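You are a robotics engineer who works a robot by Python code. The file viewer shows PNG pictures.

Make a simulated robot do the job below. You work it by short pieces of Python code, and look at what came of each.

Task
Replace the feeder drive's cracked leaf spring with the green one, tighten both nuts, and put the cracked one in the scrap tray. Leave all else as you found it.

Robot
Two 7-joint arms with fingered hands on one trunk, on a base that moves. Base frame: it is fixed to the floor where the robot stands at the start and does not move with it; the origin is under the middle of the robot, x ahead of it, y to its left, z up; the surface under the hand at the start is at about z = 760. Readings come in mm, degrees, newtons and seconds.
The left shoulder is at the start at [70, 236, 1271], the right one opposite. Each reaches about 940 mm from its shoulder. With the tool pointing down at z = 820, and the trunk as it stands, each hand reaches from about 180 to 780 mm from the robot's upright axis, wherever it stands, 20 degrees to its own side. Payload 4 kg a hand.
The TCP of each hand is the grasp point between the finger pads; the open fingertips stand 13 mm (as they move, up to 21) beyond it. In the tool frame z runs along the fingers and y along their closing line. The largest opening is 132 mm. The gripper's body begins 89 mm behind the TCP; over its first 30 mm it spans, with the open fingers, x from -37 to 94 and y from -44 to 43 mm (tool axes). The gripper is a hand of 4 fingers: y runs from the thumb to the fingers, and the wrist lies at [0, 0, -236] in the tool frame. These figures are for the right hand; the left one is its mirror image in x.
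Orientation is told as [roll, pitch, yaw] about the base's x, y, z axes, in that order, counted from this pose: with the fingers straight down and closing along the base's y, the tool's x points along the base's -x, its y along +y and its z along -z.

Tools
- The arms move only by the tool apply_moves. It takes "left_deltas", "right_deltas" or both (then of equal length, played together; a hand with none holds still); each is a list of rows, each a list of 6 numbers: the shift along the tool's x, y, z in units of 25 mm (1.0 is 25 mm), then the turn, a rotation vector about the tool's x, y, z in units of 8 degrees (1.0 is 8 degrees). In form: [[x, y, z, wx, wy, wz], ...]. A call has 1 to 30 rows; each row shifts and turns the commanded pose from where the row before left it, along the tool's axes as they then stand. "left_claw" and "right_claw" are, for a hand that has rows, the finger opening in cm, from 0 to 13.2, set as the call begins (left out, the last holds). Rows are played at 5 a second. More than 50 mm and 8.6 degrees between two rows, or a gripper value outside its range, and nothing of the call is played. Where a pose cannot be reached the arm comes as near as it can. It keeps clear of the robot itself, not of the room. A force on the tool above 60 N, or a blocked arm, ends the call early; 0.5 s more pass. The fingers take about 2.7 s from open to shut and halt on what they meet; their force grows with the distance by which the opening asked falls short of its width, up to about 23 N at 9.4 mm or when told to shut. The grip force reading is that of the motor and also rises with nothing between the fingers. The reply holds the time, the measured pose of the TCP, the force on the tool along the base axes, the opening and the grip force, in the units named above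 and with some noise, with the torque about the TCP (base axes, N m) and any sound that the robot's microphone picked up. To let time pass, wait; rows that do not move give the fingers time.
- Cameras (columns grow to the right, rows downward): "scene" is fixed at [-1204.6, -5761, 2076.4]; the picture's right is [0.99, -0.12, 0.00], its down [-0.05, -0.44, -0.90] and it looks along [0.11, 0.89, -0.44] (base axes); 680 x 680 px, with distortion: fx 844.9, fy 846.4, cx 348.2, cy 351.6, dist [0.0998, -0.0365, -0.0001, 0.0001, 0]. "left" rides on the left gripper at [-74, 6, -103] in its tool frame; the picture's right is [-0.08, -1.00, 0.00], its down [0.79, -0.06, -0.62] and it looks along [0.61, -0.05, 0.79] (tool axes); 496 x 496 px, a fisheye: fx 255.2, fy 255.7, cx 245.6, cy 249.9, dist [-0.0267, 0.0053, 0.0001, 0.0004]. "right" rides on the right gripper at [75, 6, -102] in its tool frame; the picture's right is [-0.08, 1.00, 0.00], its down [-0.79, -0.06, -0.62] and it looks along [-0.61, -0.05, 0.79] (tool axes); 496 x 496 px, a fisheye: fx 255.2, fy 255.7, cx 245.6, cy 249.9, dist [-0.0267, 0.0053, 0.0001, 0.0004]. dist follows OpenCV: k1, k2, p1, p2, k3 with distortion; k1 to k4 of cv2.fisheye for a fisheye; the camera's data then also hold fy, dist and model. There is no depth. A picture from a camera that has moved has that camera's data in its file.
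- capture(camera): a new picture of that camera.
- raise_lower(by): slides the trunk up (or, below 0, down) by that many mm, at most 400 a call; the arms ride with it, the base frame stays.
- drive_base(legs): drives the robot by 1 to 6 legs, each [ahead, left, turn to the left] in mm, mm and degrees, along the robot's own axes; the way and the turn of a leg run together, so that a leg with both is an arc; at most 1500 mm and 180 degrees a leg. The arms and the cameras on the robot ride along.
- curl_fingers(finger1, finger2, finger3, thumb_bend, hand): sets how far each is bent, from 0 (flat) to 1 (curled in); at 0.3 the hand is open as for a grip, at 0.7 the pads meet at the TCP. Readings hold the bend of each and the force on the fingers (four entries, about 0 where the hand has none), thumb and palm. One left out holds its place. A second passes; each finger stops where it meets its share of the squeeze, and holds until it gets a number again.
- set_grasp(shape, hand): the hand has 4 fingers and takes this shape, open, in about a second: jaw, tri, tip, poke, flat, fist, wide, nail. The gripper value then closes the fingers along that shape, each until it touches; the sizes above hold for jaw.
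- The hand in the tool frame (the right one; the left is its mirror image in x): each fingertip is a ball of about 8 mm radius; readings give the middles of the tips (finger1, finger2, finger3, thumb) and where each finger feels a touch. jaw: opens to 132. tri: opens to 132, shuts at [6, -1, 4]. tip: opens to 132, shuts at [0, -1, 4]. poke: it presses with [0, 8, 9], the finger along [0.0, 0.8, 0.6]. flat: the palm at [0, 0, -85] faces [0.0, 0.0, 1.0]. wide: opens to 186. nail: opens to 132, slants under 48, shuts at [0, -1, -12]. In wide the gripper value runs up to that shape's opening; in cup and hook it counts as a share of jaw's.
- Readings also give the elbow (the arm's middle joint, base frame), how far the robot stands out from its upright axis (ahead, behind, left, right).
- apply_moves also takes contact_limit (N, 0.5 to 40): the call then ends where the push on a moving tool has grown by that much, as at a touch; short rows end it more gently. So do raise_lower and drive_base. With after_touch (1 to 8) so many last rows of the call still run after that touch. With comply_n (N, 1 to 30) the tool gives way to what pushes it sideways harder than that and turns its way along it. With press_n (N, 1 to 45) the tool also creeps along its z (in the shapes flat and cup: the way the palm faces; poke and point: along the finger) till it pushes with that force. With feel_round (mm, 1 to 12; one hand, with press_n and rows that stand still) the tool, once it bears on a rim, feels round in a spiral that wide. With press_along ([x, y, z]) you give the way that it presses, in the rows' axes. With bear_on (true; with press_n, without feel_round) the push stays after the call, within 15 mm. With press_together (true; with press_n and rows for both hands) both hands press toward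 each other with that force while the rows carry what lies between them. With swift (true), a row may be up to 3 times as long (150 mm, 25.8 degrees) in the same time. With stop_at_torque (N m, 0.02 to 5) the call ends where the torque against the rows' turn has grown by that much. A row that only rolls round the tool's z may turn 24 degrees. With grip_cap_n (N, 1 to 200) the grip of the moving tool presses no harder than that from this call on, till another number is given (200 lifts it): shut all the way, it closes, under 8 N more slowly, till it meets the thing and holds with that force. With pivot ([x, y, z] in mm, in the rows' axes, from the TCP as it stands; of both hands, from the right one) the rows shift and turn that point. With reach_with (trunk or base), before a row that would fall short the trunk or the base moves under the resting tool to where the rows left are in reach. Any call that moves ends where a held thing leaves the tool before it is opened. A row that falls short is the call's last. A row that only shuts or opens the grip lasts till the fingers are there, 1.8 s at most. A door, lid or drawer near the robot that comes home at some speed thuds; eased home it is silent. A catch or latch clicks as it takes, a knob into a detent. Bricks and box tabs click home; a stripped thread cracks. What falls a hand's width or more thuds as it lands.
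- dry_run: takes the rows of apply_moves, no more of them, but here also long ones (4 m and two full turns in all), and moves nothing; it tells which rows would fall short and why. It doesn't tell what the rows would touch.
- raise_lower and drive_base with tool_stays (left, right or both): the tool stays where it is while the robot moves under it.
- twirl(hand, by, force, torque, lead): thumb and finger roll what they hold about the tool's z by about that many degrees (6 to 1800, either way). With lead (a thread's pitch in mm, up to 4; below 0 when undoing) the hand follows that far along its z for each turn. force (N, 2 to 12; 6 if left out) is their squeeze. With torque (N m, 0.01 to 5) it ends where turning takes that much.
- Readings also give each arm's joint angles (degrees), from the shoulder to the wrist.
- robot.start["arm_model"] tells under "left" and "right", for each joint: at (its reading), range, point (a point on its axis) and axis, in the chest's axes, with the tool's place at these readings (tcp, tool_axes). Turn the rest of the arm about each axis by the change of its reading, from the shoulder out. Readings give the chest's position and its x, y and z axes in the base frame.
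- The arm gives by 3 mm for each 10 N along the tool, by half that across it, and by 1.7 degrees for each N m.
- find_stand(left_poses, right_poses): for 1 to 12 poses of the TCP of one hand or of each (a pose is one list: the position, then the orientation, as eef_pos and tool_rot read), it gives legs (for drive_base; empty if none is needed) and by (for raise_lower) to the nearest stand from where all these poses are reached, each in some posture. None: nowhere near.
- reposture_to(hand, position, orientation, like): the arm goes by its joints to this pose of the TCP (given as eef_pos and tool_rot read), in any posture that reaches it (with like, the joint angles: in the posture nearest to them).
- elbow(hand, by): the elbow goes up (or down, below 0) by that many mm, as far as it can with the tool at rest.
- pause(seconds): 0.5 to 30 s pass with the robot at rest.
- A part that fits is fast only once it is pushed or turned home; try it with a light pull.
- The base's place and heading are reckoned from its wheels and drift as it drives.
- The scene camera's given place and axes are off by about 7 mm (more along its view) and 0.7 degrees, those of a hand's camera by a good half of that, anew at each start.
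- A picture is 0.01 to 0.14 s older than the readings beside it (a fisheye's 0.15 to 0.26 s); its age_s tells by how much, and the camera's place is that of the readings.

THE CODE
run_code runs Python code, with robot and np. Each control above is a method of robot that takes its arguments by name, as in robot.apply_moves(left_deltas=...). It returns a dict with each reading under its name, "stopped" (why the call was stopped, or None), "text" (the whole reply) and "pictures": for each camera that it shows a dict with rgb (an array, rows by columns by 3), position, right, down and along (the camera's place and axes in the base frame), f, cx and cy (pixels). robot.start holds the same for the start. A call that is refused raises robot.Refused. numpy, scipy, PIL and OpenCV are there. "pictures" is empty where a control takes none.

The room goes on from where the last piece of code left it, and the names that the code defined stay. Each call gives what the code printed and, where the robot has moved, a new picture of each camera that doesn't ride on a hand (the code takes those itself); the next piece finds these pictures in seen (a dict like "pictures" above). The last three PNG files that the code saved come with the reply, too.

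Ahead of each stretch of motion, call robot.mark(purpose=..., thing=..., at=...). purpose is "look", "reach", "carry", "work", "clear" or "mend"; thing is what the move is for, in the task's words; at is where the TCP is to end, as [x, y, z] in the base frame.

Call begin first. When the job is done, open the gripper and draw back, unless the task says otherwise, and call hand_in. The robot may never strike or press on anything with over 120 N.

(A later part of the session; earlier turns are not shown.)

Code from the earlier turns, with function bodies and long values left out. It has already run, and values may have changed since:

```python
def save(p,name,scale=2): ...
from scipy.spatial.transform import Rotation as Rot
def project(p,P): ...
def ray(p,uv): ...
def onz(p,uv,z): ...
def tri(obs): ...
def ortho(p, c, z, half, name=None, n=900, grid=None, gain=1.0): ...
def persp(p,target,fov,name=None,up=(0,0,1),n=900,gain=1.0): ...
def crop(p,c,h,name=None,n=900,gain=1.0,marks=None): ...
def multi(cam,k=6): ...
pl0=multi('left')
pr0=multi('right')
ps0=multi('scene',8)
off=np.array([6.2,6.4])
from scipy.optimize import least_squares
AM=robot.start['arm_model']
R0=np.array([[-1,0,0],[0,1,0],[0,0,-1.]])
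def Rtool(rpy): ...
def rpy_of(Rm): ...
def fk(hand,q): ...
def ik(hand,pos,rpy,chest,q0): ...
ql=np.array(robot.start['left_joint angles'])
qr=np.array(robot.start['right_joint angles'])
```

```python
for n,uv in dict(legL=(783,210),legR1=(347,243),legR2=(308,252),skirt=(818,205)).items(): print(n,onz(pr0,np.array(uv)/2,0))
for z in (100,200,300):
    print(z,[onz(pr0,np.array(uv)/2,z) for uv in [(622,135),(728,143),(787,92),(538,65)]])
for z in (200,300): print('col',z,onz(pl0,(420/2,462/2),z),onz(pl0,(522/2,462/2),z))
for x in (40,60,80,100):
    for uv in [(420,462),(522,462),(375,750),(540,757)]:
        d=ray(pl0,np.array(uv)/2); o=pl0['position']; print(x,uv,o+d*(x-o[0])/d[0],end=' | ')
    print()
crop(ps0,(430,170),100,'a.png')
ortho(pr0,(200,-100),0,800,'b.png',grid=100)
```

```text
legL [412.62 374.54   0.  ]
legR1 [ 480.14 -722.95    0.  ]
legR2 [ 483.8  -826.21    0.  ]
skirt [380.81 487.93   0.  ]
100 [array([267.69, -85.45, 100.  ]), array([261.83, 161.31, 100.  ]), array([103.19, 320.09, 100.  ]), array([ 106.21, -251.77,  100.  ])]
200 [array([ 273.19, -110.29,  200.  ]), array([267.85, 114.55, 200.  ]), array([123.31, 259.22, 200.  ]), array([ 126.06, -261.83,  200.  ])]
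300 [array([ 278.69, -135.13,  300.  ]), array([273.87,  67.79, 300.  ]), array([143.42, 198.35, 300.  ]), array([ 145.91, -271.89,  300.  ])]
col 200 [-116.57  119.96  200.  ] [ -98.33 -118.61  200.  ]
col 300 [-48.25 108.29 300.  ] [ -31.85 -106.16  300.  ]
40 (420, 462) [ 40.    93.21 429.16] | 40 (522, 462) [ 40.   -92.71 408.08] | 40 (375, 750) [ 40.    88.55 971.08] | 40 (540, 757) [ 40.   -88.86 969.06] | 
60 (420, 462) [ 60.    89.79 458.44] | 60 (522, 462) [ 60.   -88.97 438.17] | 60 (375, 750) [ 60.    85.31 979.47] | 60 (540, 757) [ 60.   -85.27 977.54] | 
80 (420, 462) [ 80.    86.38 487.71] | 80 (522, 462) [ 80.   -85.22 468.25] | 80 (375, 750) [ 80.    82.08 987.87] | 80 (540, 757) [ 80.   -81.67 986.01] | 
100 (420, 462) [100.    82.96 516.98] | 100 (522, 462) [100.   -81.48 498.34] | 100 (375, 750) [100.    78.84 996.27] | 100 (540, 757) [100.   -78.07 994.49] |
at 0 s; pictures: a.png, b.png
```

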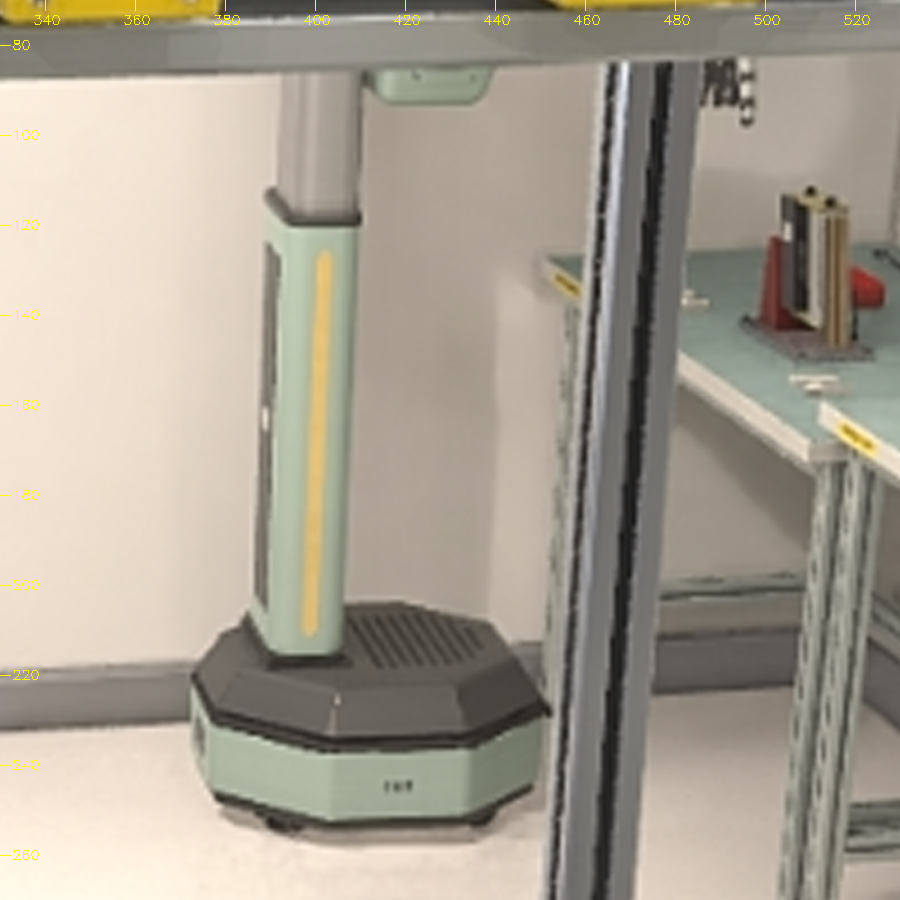

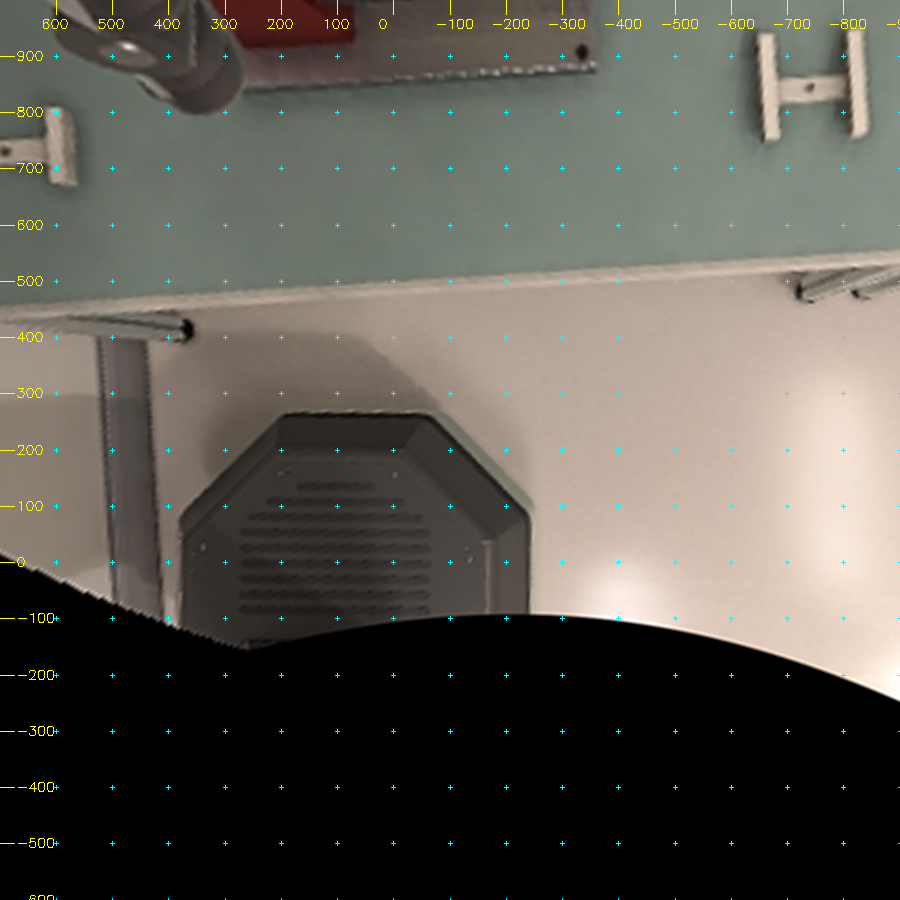

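```python
def ikb(hand,pos,rpy,stand,q0=None):
    x,y,h,z=stand; Rz=Rot.from_euler('z',h,degrees=True).as_matrix()
    p=Rz.T@(np.array(pos,float)-[x,y,0]); r=rpy_of(Rz.T@Rtool(rpy))
    if q0 is None: q0=np.array([70,25,-90,70,-60,0,-70.]) if hand=='left' else np.array([70,25,90,70,-60,0,0.])
    return ik(hand,p,r,np.array([5,0,z]),np.array(q0,float))
for q in ([70,25,90,70,-60,0,0.],[70,25,-90,70,-60,0,0.],[70,25,90,70,60,0,0.]):
    p,Rm,pts=fk('right',q); print(q,p,Rm[:,2],pts[3])
p,Rm,pts=fk('left',[70,25,-90,70,-60,0,-70.]); print(p,Rm[:,2],pts[3])
```

```text
[70, 25, 90, 70, -60, 0, 0.0] [ 435.76 -847.45  158.23] [ 0.25 -0.5   0.83] [ 349.79 -409.07 -101.22]
[70, 25, -90, 70, -60, 0, 0.0] [ 594.22  -65.5  -479.65] [ 0.04  0.35 -0.94] [ 374.7  -352.3  -110.27]
[70, 25, 90, 70, 60, 0, 0.0] [ 250.84 -848.25 -354.8 ] [-0.33 -0.5  -0.8 ] [ 349.79 -409.07 -101.22]
[ 594.16   67.77 -479.82] [ 0.04 -0.35 -0.93] [ 374.71  355.48 -111.27]
at 0 s; pictures: none, as the robot has not moved
```

```python
def ikb(hand,pos,rpy,stand,q0=None):
    x,y,h,z=stand; Rz=Rot.from_euler('z',h,degrees=True).as_matrix()
    p=Rz.T@(np.array(pos,float)-[x,y,0]); r=rpy_of(Rz.T@Rtool(rpy))
    if q0 is None: q0=np.array([70,25,-90,70,-60,0,-70.]) if hand=='left' else np.array([70,25,-90,70,-60,0,0.])
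    return ik(hand,p,r,np.array([5,0,z]),np.array(q0,float))
tasks=[('left',(885,245,762),(0,0,90)),('left',(515,-245,965),(0,0,25)),('left',(515,-310,965),(0,0,-25)),('right',(850,-40,762),(0,0,90)),('right',(585,-237,960),(0,0,90)),('right',(585,-237,960),(0,0,-90)),('right',(585,-198,965),(0,0,0)),('right',(588,-277,1020),(0,0,0)),('right',(690,50,790),(0,0,90)),('right',(470,-350,765),(0,0,0))]
for st in [(250,-130,0,1271),(250,-160,0,1271),(280,-160,0,1271),(280,-160,0,1330),(250,-130,10,1271)]:
    print(st)
    for h,pos,rpy in tasks:
        q,e,el=ikb(h,pos,rpy,st); print('  ',h,pos,rpy,q.round(0),round(e,1),el.round(0))
```

```text
(250, -130, 0, 1271)
   left (885, 245, 762) (0, 0, 90) [  74.   31. -101.   41.  -68.    5.  -77.] 0.0 [ 372.  388. 1181.]
   left (515, -245, 965) (0, 0, 25) [ 96. -13. -92. 114. -84.   4. -28.] 0.0 [ 401.  131. 1307.]
   left (515, -310, 965) (0, 0, -25) [ 96. -22. -93. 100. -84.   5. -83.] 0.0 [ 379.   77. 1306.]
   right (850, -40, 762) (0, 0, 90) [  81.  -23. -141.   34.  -50.   31.  -17.] 7.8 [ 376.  -80. 1199.]
   right (585, -237, 960) (0, 0, 90) [ 96.  31. -96. 138. -84.   1.  17.] 0.0 [ 385. -383. 1303.]
   right (585, -237, 960) (0, 0, -90) [ 88.  42. -91. 130. -84.   3. 172.] 66.9 [ 351. -441. 1264.]
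   right (585, -198, 965) (0, 0, 0) [ 96.  23. -95. 134. -84.   3. 111.] 0.0 [ 401. -341. 1308.]
   right (588, -277, 1020) (0, 0, 0) [107.  40. -94. 142. -84.  14. 103.] 0.0 [ 347. -431. 1354.]
   right (690, 50, 790) (0, 0, 90) [  75.  -21. -106.   57.  -74.   -6.  -11.] 0.0 [ 372.  -81. 1185.]
   right (470, -350, 765) (0, 0, 0) [  57.   55. -107.  137.  -72.  -44.   78.] 0.0 [ 256. -500. 1142.]
(250, -160, 0, 1271)
   left (885, 245, 762) (0, 0, 90) [  75.   31. -103.   37.  -67.    8.  -81.] 0.0 [ 372.  390. 1181.]
   left (515, -245, 965) (0, 0, 25) [ 96.  -8. -93. 120. -84.   4. -27.] 0.0 [ 409.  157. 1307.]
   left (515, -310, 965) (0, 0, -25) [ 96. -18. -92. 107. -84.   5. -80.] 0.0 [ 391.  102. 1306.]
   right (850, -40, 762) (0, 0, 90) [  80.  -23. -134.   34.  -53.   25.  -20.] 23.0 [ 374.  -77. 1197.]
   right (585, -237, 960) (0, 0, 90) [ 96.  25. -95. 135. -84.   2.  20.] 0.0 [ 398. -351. 1303.]
   right (585, -237, 960) (0, 0, -90) [ 87.  36. -90. 126. -84.   3. 172.] 77.1 [ 370. -414. 1259.]
   right (585, -198, 965) (0, 0, 0) [ 96.  18. -95. 131. -84.   3. 113.] 0.0 [ 410. -309. 1307.]
   right (588, -277, 1020) (0, 0, 0) [106.  34. -92. 140. -84.  13. 107.] 0.0 [ 367. -400. 1354.]
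   right (690, 50, 790) (0, 0, 90) [ 64. -23. -86.  47. -82. -27. -23.] 10.0 [ 349.  -69. 1139.]
   right (470, -350, 765) (0, 0, 0) [  59.   46. -108.  136.  -76.  -44.   88.] 0.0 [ 289. -465. 1128.]
(280, -160, 0, 1271)
   left (885, 245, 762) (0, 0, 90) [ 73.  39. -98.  52. -67.   1. -76.] 0.0 [ 346.  434. 1184.]
   left (515, -245, 965) (0, 0, 25) [ 96. -11. -92. 123. -84.   3. -20.] 0.0 [ 404.  140. 1307.]
   left (515, -310, 965) (0, 0, -25) [ 96. -20. -92. 110. -84.   4. -75.] 0.0 [ 385.   88. 1306.]
   right (850, -40, 762) (0, 0, 90) [  78.  -23. -126.   34.  -61.   18.  -25.] 9.5 [ 370.  -75. 1188.]
   right (585, -237, 960) (0, 0, 90) [ 96.  23. -95. 140. -84.   1.  27.] 0.0 [ 402. -341. 1303.]
   right (585, -237, 960) (0, 0, -90) [ 84.  40. -88. 131. -84.   2. 172.] 92.1 [ 357. -432. 1243.]
   right (585, -198, 965) (0, 0, 0) [ 96.  16. -94. 136. -84.   3. 120.] 0.0 [ 412. -298. 1308.]
   right (588, -277, 1020) (0, 0, 0) [105.  32. -90. 144. -84.  15. 113.] 7.1 [ 371. -392. 1353.]
   right (690, 50, 790) (0, 0, 90) [ 63. -23. -87.  52. -84. -28. -18.] 4.6 [ 346.  -69. 1134.]
   right (470, -350, 765) (0, 0, 0) [  57.   45. -111.  139.  -77.  -49.   93.] 0.0 [ 289. -459. 1118.]
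(280, -160, 0, 1330)
   left (885, 245, 762) (0, 0, 90) [  68.   33. -102.   40.  -61.    5.  -79.] 0.0 [ 355.  400. 1210.]
   left (515, -245, 965) (0, 0, 25) [ 87. -12. -99. 120. -84.  -6. -24.] 0.0 [ 405.  137. 1312.]
   left (515, -310, 965) (0, 0, -25) [ 87. -21. -98. 107. -84.  -4. -78.] 0.0 [ 385.   86. 1311.]
   right (850, -40, 762) (0, 0, 90) [  72.  -23. -131.   31.  -54.   17.  -24.] 23.2 [ 360.  -76. 1214.]
   right (585, -237, 960) (0, 0, 90) [  87.   22. -100.  136.  -84.  -10.   23.] 0.0 [ 403. -338. 1308.]
   right (585, -237, 960) (0, 0, -90) [ 72.  38. -88. 129. -84. -12. 172.] 76.1 [ 349. -425. 1243.]
   right (585, -198, 965) (0, 0, 0) [ 88.  15. -99. 132. -84.  -8. 116.] 0.0 [ 414. -295. 1313.]
   right (588, -277, 1020) (0, 0, 0) [ 96.  31. -96. 144. -84.   1. 112.] 0.0 [ 382. -388. 1363.]
   right (690, 50, 790) (0, 0, 90) [ 48. -23. -70.  43. -78. -52. -38.] 7.7 [ 307.  -71. 1131.]
   right (470, -350, 765) (0, 0, 0) [  44.   49. -105.  128.  -64.  -53.   71.] 0.0 [ 242. -475. 1146.]
(250, -130, 10, 1271)
   left (885, 245, 762) (0, 0, 90) [  79.    6. -140.   25.  -51.   38.  -62.] 0.1 [ 407.  252. 1180.]
   left (515, -245, 965) (0, 0, 25) [ 96. -21. -92. 107. -84.   5. -37.] 0.0 [ 382.   84. 1306.]
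   left (515, -310, 965) (0, 0, -25) [ 95. -23. -91. 101. -81.   4. -91.] 33.7 [ 377.   73. 1298.]
   right (850, -40, 762) (0, 0, 90) [  77.   -4. -112.   44.  -66.    6.  -29.] 0.0 [ 405. -182. 1185.]
   right (585, -237, 960) (0, 0, 90) [ 97.  41. -98. 144. -84.   2.  22.] 9.6 [ 351. -439. 1302.]
   right (585, -237, 960) (0, 0, -90) [ 82.  60. -85. 139. -84.   1. 172.] 78.7 [ 273. -517. 1249.]
   right (585, -198, 965) (0, 0, 0) [ 97.  34. -96. 143. -84.   2. 119.] 0.0 [ 375. -400. 1308.]
   right (588, -277, 1020) (0, 0, 0) [110.  50. -98. 144. -84.  17. 104.] 27.4 [ 304. -480. 1353.]
   right (690, 50, 790) (0, 0, 90) [  75.   -7. -103.   70.  -75.  -10.   -3.] 0.0 [ 400. -162. 1181.]
   right (470, -350, 765) (0, 0, 0) [  51.   66. -108.  141.  -62.  -50.   74.] 0.0 [ 197. -539. 1160.]
at 0 s; pictures: none, as the robot has not moved
```

```python
def show(r,h=None):
    print('t',r['time_s'],'stopped',r['stopped'],'base',r['robot x, y, heading'],'chest',r['chest position'])
    for s in (['left','right'] if h is None else [h]):
        print(s,r[s+'_eef_pos'],r[s+'_tool_rot'],'F',r[s+'_contact_force'],'M',r[s+'_moment'],'gap',r[s+'_finger_gap'],'grip',r[s+'_grip_force'],r[s+'_shape'])
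        print('   q',r[s+'_joint angles'],'ff',r[s+'_finger forces'],'tips',r[s+'_fingertips'])
    ex=[l for l in r['text'].split('\n') if not l.startswith(('left_','right_','time_s','trunk travel','robot x','stands out','chest '))]
    if ex: print('   >>',' | '.join(ex))
robot.mark(purpose='reach',thing='spanner',at=[885,245,765])
r=robot.drive_base(legs=[[258,-108,0]]); show(r); last=r
pl1=multi('left'); pr1=multi('right')
save(pl1,'l.png'); save(pr1,'r.png')
persp(pr1,(810,-500,870),75,'c.png')
```

```text
t 2.7 stopped None base [252.3, -104.0, -0.1] chest [257.1, -110.4, 1271.4]
left [738.3, -110.5, 1085.9] [0.2, 0.2, 0.0] F [0.7, -0.4, -0.4] M [0.01, 0.01, 0.0] gap 132.2 grip 0.1 jaw
   q [114.6, 10.9, -98.2, 96.8, -83.7, 23.5, -94.6] ff [0.0, 0.1, 0.0, 0.0, 0.0, 0.0] tips [[-23.9, 73.6, 5.5], [-0.5, 74.0, 4.9], [22.9, 73.7, 4.5], [-0.3, -76.1, 3.5]]
right [659.9, -480.5, 1123.2] [0.1, 0.1, 0.1] F [-0.2, 0.2, 0.3] M [-0.01, -0.02, -0.01] gap 132.1 grip 0.0 jaw
   q [-12.3, 126.4, 23.1, 124.3, -73.7, 32.8, 50.6] ff [0.0, 0.1, 0.1, 0.0, 0.0, 0.1] tips [[23.1, 74.7, 5.0], [-0.6, 73.9, 5.3], [-22.2, 74.7, 5.2], [-0.1, -75.2, 4.5]]
at 3 s; pictures: scene, l.png, r.png, c.png
```

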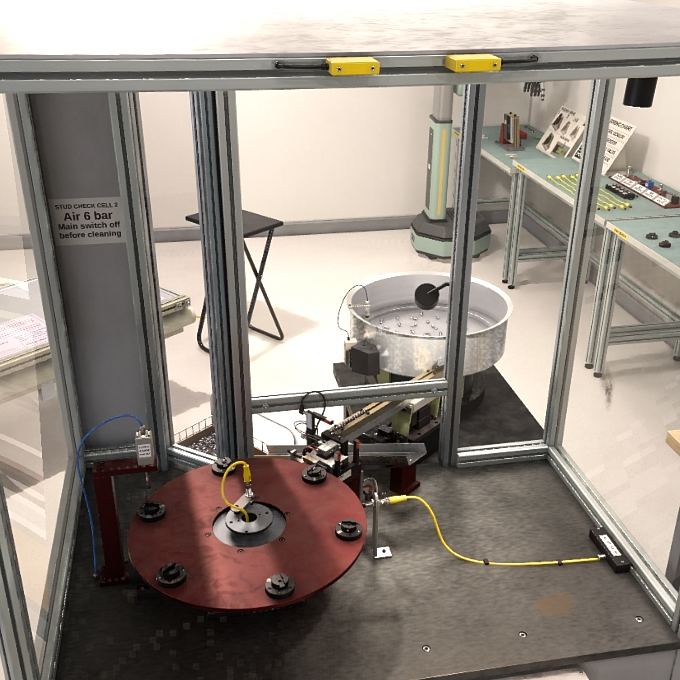

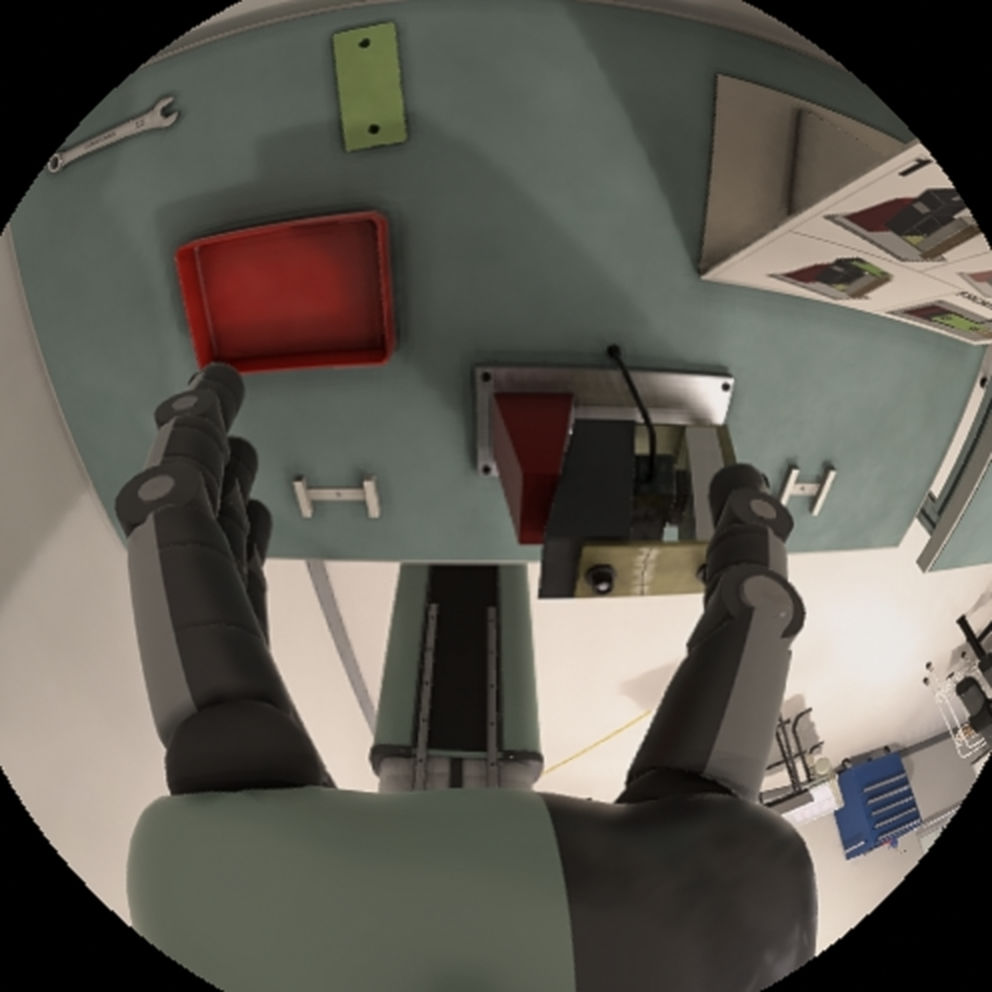

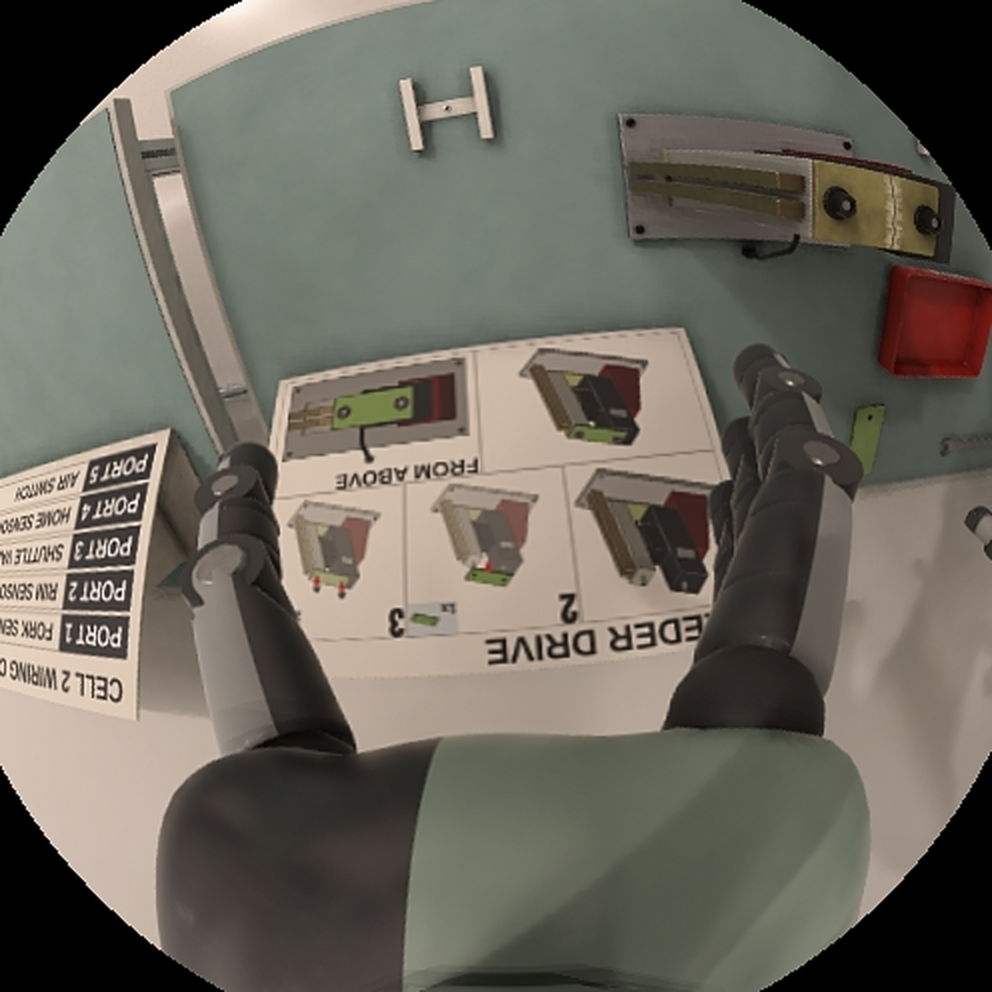

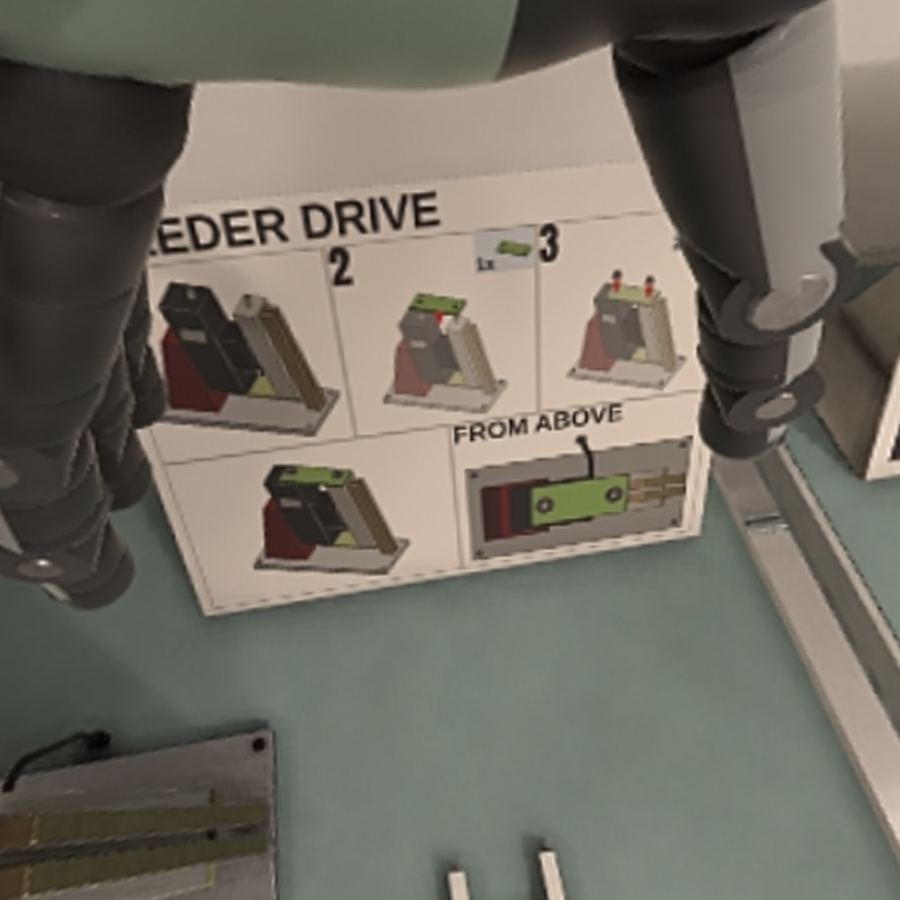

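```python
ortho(pl1,(800,100),762,250,'a.png',grid=50)
crop(pr1,(440,108),45,'b.png',gain=1.4)
crop(pl1,(320,285),45,'c.png',gain=1.4)
print(tri([(pl1,(374/2,129/2)),(pr1,(871/2,417/2))]))
```

```text
(array([843.69, -12.43, 766.81]), [4.459424236831521, 4.459424236831672])
at 3 s; pictures: a.png, b.png, c.png
```

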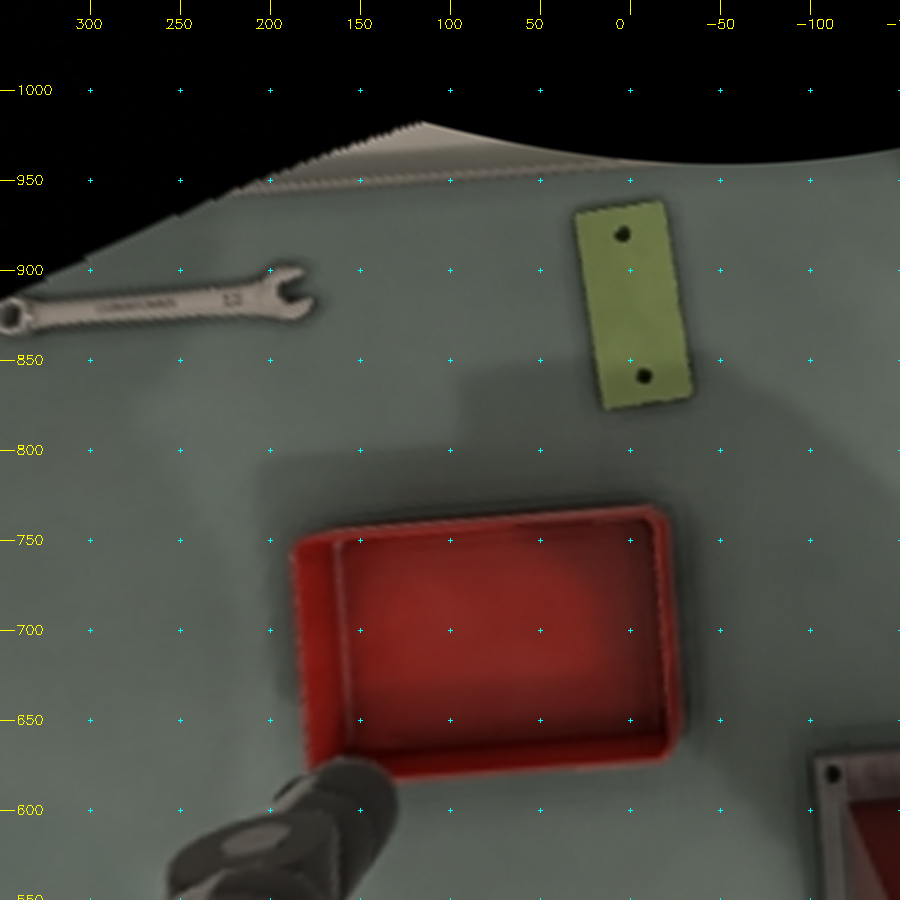

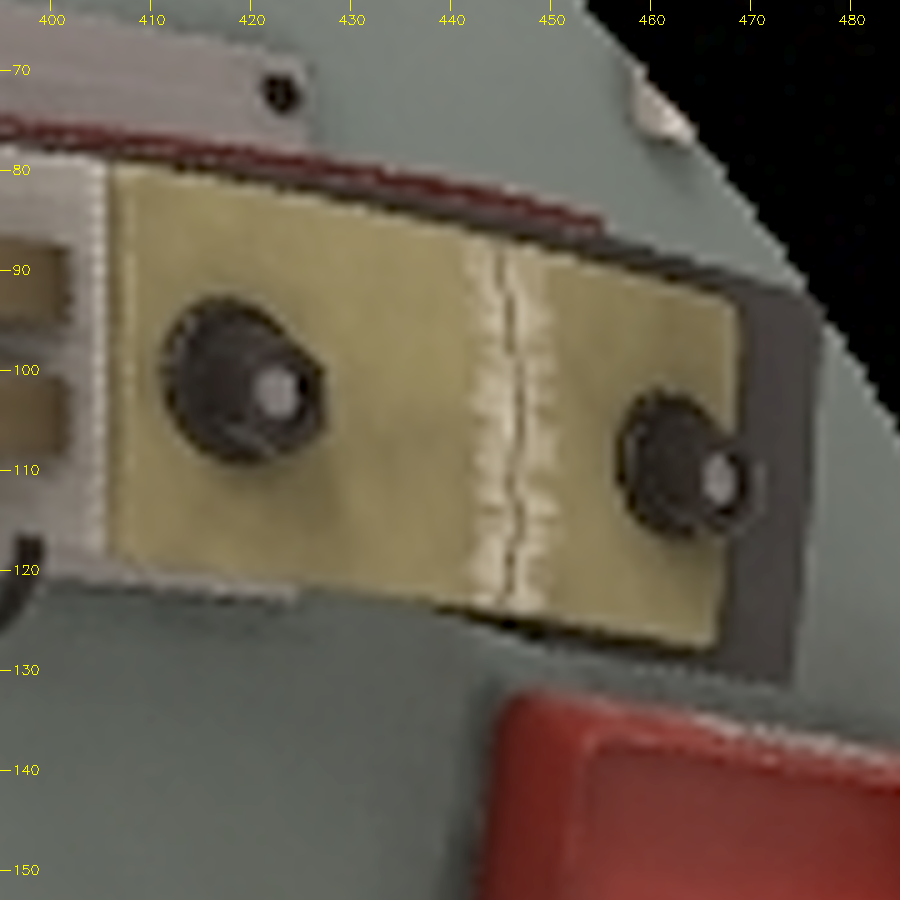

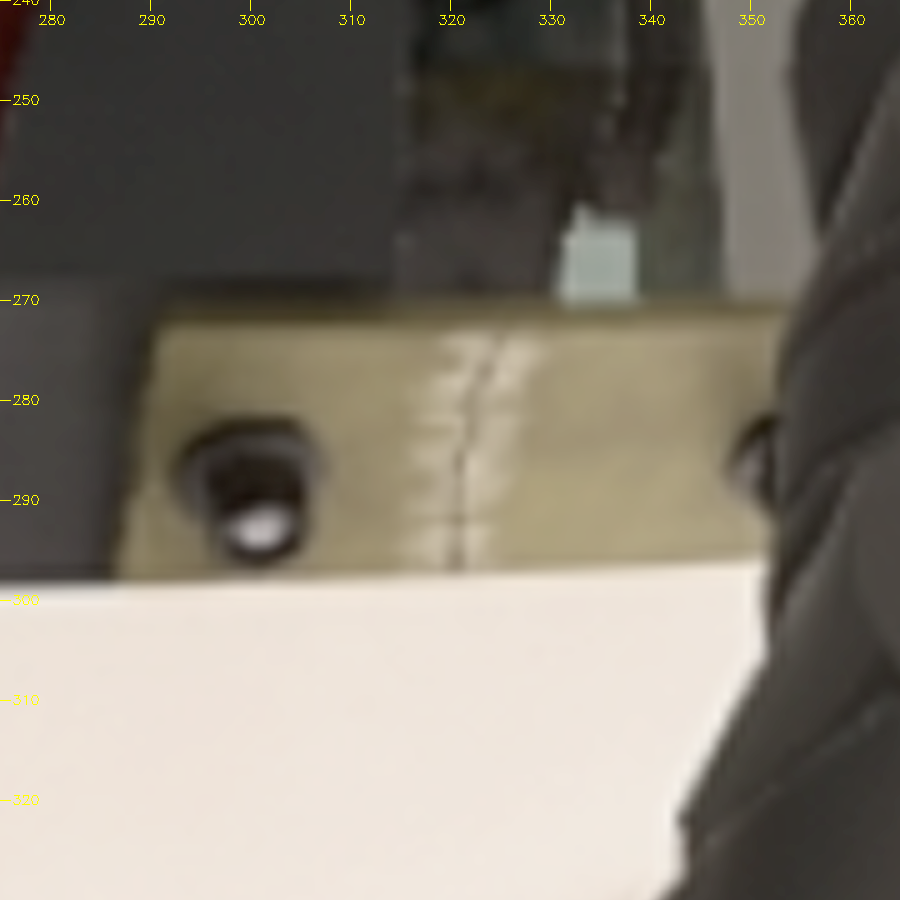

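```python
from scipy.spatial.transform import Slerp
from scipy.interpolate import CubicSpline, PchipInterpolator
def pose(r,h): return np.array(r[h+'_eef_pos'],float),Rtool(r[h+'_tool_rot'])
def rows_from(poses):
    out=[]
    for (p0,Ra),(p1,Rb) in zip(poses[:-1],poses[1:]):
        out.append(list(np.r_[Ra.T@(p1-p0)/25,Rot.from_matrix(Ra.T@Rb).as_rotvec(degrees=True)/8]))
    return [[float(x) for x in r_] for r_ in out]
def path(p0,Ra,wps,step=38,astep=7.5,n=None,nmin=2):
    # smooth path through waypoints [(pos,rpy or matrix)]
    P=[np.array(p0,float)]+[np.array(w[0],float) for w in wps]
    Rs=[Ra]+[w[1] if np.ndim(w[1])==2 else Rtool(w[1]) for w in wps]
    seg=[max(np.linalg.norm(P[i+1]-P[i])/step,Rot.from_matrix(Rs[i].T@Rs[i+1]).magnitude()*180/np.pi/astep,1e-3) for i in range(len(P)-1)]
    s=np.r_[0,np.cumsum(seg)]
    cp=PchipInterpolator(s,np.array(P)); sl=Slerp(s,Rot.from_matrix(np.array(Rs)))
    N=n or max(nmin,int(np.ceil(s[-1]))+2)
    while True:
        k=np.arange(N)+.5; a=min(2.5,N/2); w=np.minimum(1,np.minimum(k,N-k)/a)
        u=np.r_[0,np.cumsum(w)]/w.sum()*s[-1]; u[-1]=s[-1]; u=np.clip(u,0,s[-1])
        poses=[(cp(x),sl(x).as_matrix()) for x in u]
        rows=rows_from(poses); A=np.array(rows)
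        if n or (np.linalg.norm(A[:,:3],axis=1).max()*25<49 and np.linalg.norm(A[:,3:],axis=1).max()*8<8.4): return rows
        N+=1
def go(h,wps,claw=None,dry=False,step=38,astep=7.5,n=None,quiet=False,**kw):
    global last
    p0,Ra=pose(last,h); rows=path(p0,Ra,wps,step,astep,n)
    if dry:
        d=robot.dry_run(**{h+'_deltas':rows}); print(len(rows),'rows',d['text']); return d
    a={h+'_deltas':rows}
    if claw is not None: a[h+'_claw']=claw
    r=robot.apply_moves(**a,**kw); last=r
    if not quiet: show(r,h)
    return r
go('left',[((800,100,1010),(0,0,50)),((860,256,860),(0,0,95))],dry=True)
r=robot.set_grasp(shape='nail',hand='left'); last=r; show(r,'left')
r=go('left',[((800,100,1010),(0,0,50)),((860,256,860),(0,0,95))],claw=2.8)
print(r['stands out'],list(r['pictures']))
pl2=multi('left'); save(pl2,'l.png'); ortho(pl2,(880,265),764,110,'a.png',grid=10)
```

```text
15 rows every row is in reach
left fingertips at the last pose, as now bent (base frame): [[784.0, 273.0, 854.0], [786.0, 250.0, 855.0], [788.0, 227.0, 855.0], [936.0, 263.0, 856.0]]
t 3.6 stopped None base [252.2, -103.9, -0.1] chest [256.8, -109.4, 1270.0]
left [737.8, -110.2, 1086.2] [0.2, 0.1, 0.0] F [-0.2, 0.0, -0.9] M [0.02, 0.0, -0.01] gap 132.3 grip 0.0 nail
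   q [114.6, 10.9, -98.3, 96.7, -83.7, 23.5, -94.6] ff [0.0, 0.0, 0.0, 0.1, 0.0, 0.0] tips [[-22.9, 102.0, -11.6], [-0.5, 74.0, 4.9], [22.6, 101.5, -10.9], [-0.6, -77.0, 3.4]]
t 7.6 stopped None base [252.2, -103.9, -0.1] chest [256.8, -108.1, 1271.6]
left [862.3, 258.5, 860.1] [0.2, 0.2, 95.1] F [0.9, 0.2, -0.7] M [-0.02, 0.0, 0.0] gap 27.7 grip 0.1 nail
   q [97.5, 39.9, -124.6, 72.1, -62.9, 14.5, -51.0] ff [0.0, 0.1, 0.1, 0.0, 0.1, 0.0] tips [[-23.1, 100.1, -9.2], [0.0, 21.9, -11.2], [23.5, 99.7, -10.6], [0.2, -24.2, -12.3]]
   >> left joints allow a turn about the tool's z of: [130.0, -230.0]
[685.0, 288.0, 519.0, 593.0] []
at 8 s; pictures: scene, l.png, a.png
```

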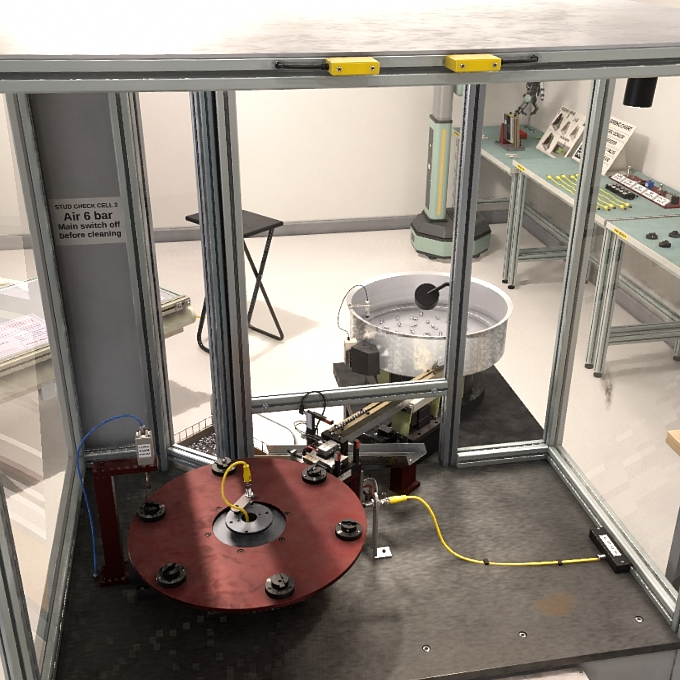

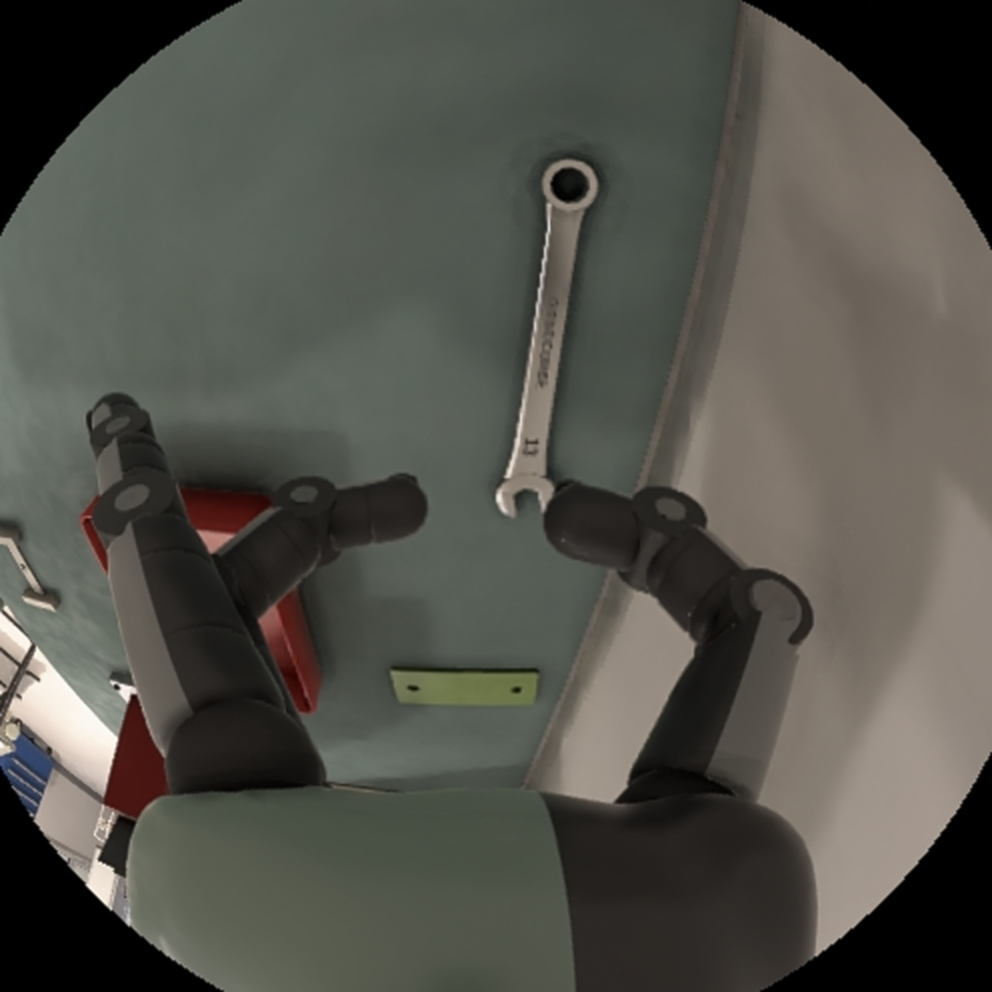

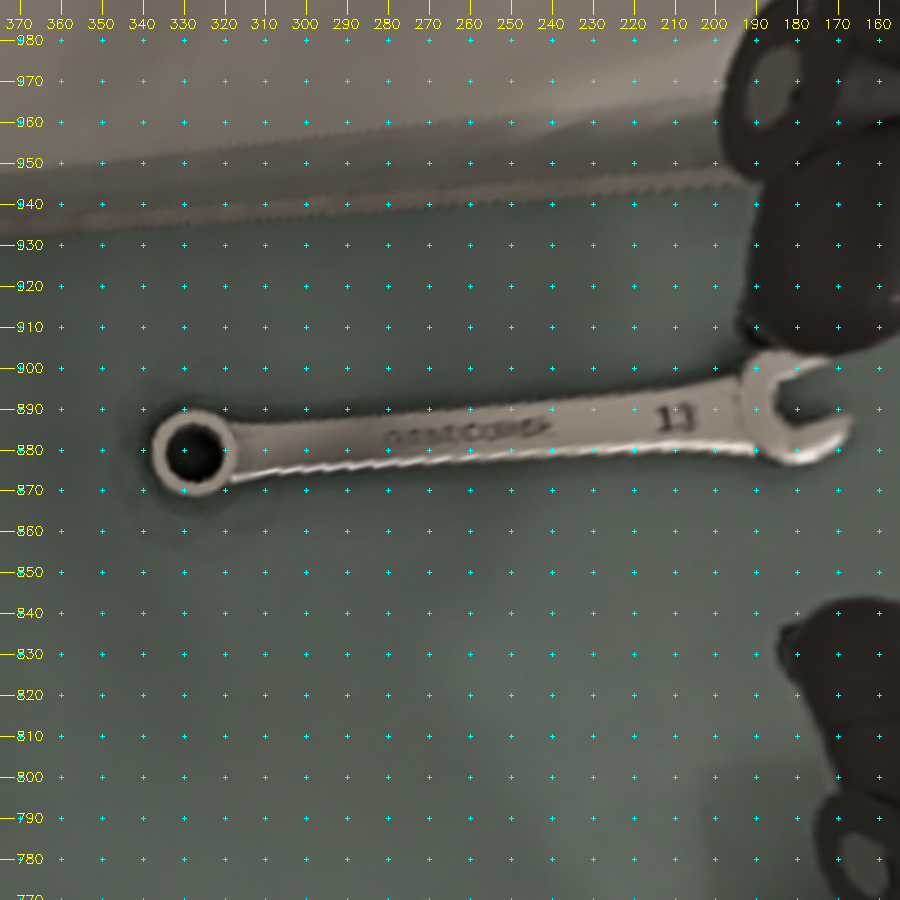

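```python
crop(pr0,(465,290),30,'a.png',gain=1.3)
crop(pr1,(110,200),50,'b.png',gain=1.2)
print('bench FL',onz(pl0,(62,196),760))
for uv in [(466.5,285),(483,309)]:
    d=ray(pr0,uv); print(d/np.hypot(d[0],d[1]), [ (pr0['position']+d*(y-pr0['position'][1])/d[1]).round(0) for y in (440,460,480,500)])
for uv in [(303,385),(320,385),(380,660)]: print([onz(pl0,np.array(uv)/2,z) for z in (0,100)])
crop(pl2,(285,92),20,'c.png',gain=1.5)
print(tri([(pl1,(374/2,129/2)),(pl2,(413/2,688/2))]),tri([(pl1,(364/2,43/2)),(pl2,(516/2,690/2))]),tri([(pl1,(55/2,163/2)),(pl2,(570/2,184/2))]))
```

```text
bench FL [343.48 400.81 760.  ]
[ 0.6   0.8  -0.46] [array([928., 440., 763.]), array([943., 460., 752.]), array([958., 480., 740.]), array([973., 500., 729.])]
[ 0.59  0.8  -0.33] [array([924., 440., 893.]), array([938., 460., 884.]), array([953., 480., 876.]), array([968., 500., 868.])]
[array([-23.65, 464.41,   0.  ]), array([ 25.37, 425.73, 100.  ])]
[array([-22.81, 415.3 ,   0.  ]), array([ 26.13, 380.75, 100.  ])]
[array([-1267.02,   333.8 ,     0.  ]), array([-1113.44,   306.1 ,   100.  ])]
(array([843.43,  -9.81, 765.96]), [3.369993884998512, 3.369993884998326]) (array([920.7 ,   2.99, 765.94]), [2.4490959230930285, 2.449095923092874]) (array([874.21, 327.69, 776.47]), [3.4251742911859506, 3.4251742911857788])
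at 8 s; pictures: a.png, b.png, c.png
```

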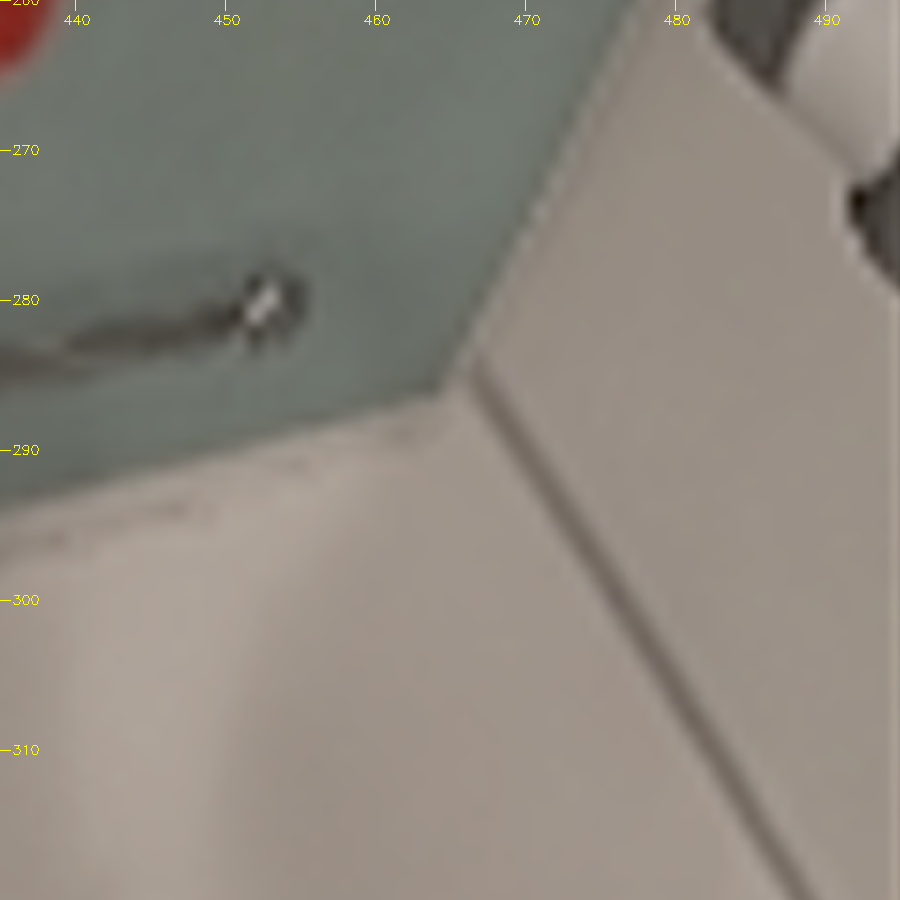

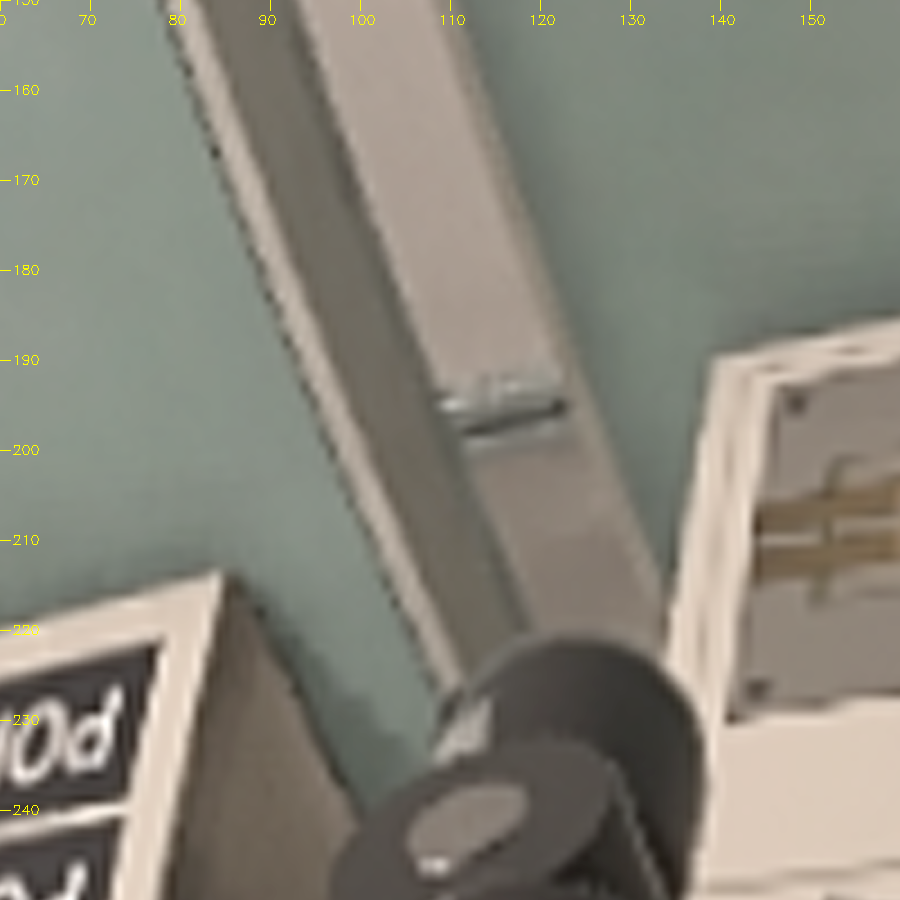

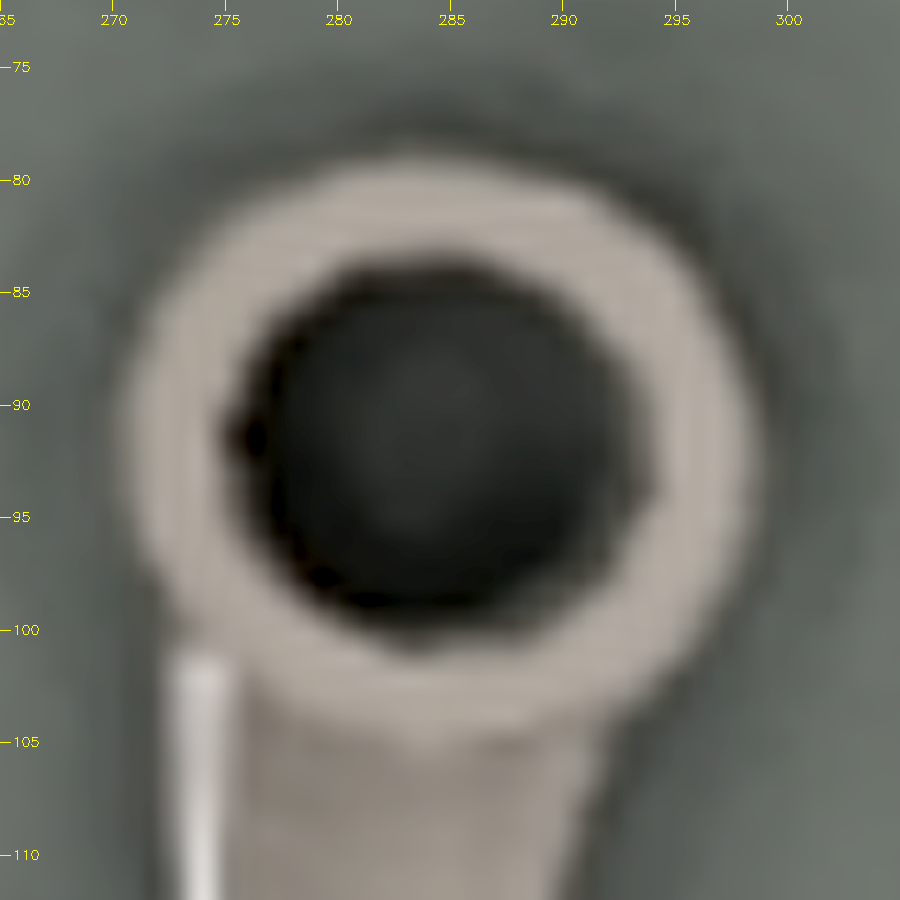

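```python
CAM={'left':dict(pos=np.array([-74,6,-103.]),),'right':dict(pos=np.array([75,6,-102.]))}
def camtool(p,r,h):
    t,Rm=pose(r,h)
    return Rm.T@(np.asarray(p['position'])-t), np.array([Rm.T@np.asarray(p[k]) for k in ('right','down','along')])
cs=[camtool(pl0,robot.start,'left'),camtool(pl2,last,'left')]
for c in cs: print(c[0],c[1].round(4).tolist())
print(camtool(pr0,robot.start,'right'))
c=robot.capture(camera='left'); print({k:v for k,v in c.items() if k!='pictures'})
t,Rm=pose(last,'left'); tips=np.array(last['left_fingertips'])
uv=project(pl2,t+tips@Rm.T); print(uv)
crop(pl2,(245,255),70,'a.png',gain=1.8,marks=uv)
t,Rm=pose(robot.start,'left'); tips=np.array(robot.start['left_fingertips'])
uv=project(pl0,t+tips@Rm.T); print(uv)
crop(pl0,(115,220),50,'b.png',gain=1.8,marks=uv);crop(pl0,(370,250),40,'c.png',gain=1.8,marks=uv)
```

```text
[ -74.22    6.78 -104.02] [[-0.0783, -0.9969, -0.0012], [0.7849, -0.0608, -0.6166], [0.6146, -0.0492, 0.7872]]
[ -72.24    6.13 -103.13] [[-0.0772, -0.997, -0.0002], [0.7854, -0.0607, -0.6159], [0.614, -0.0477, 0.7879]]
(array([  76.29,    7.23, -102.2 ]), array([[-0.08,  1.  , -0.  ],
       [-0.78, -0.06, -0.62],
       [-0.61, -0.05,  0.79]]))
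{'stopped': None, 'text': 'taken', 'taken': ''}
[[ 53.09 200.53]
 [199.26 248.08]
 [ 76.96 270.93]
 [298.25 255.89]]
[[107.78 187.18]
 [114.54 225.78]
 [123.03 258.54]
 [377.24 244.33]]
at 8 s; pictures: a.png, b.png, c.png
```

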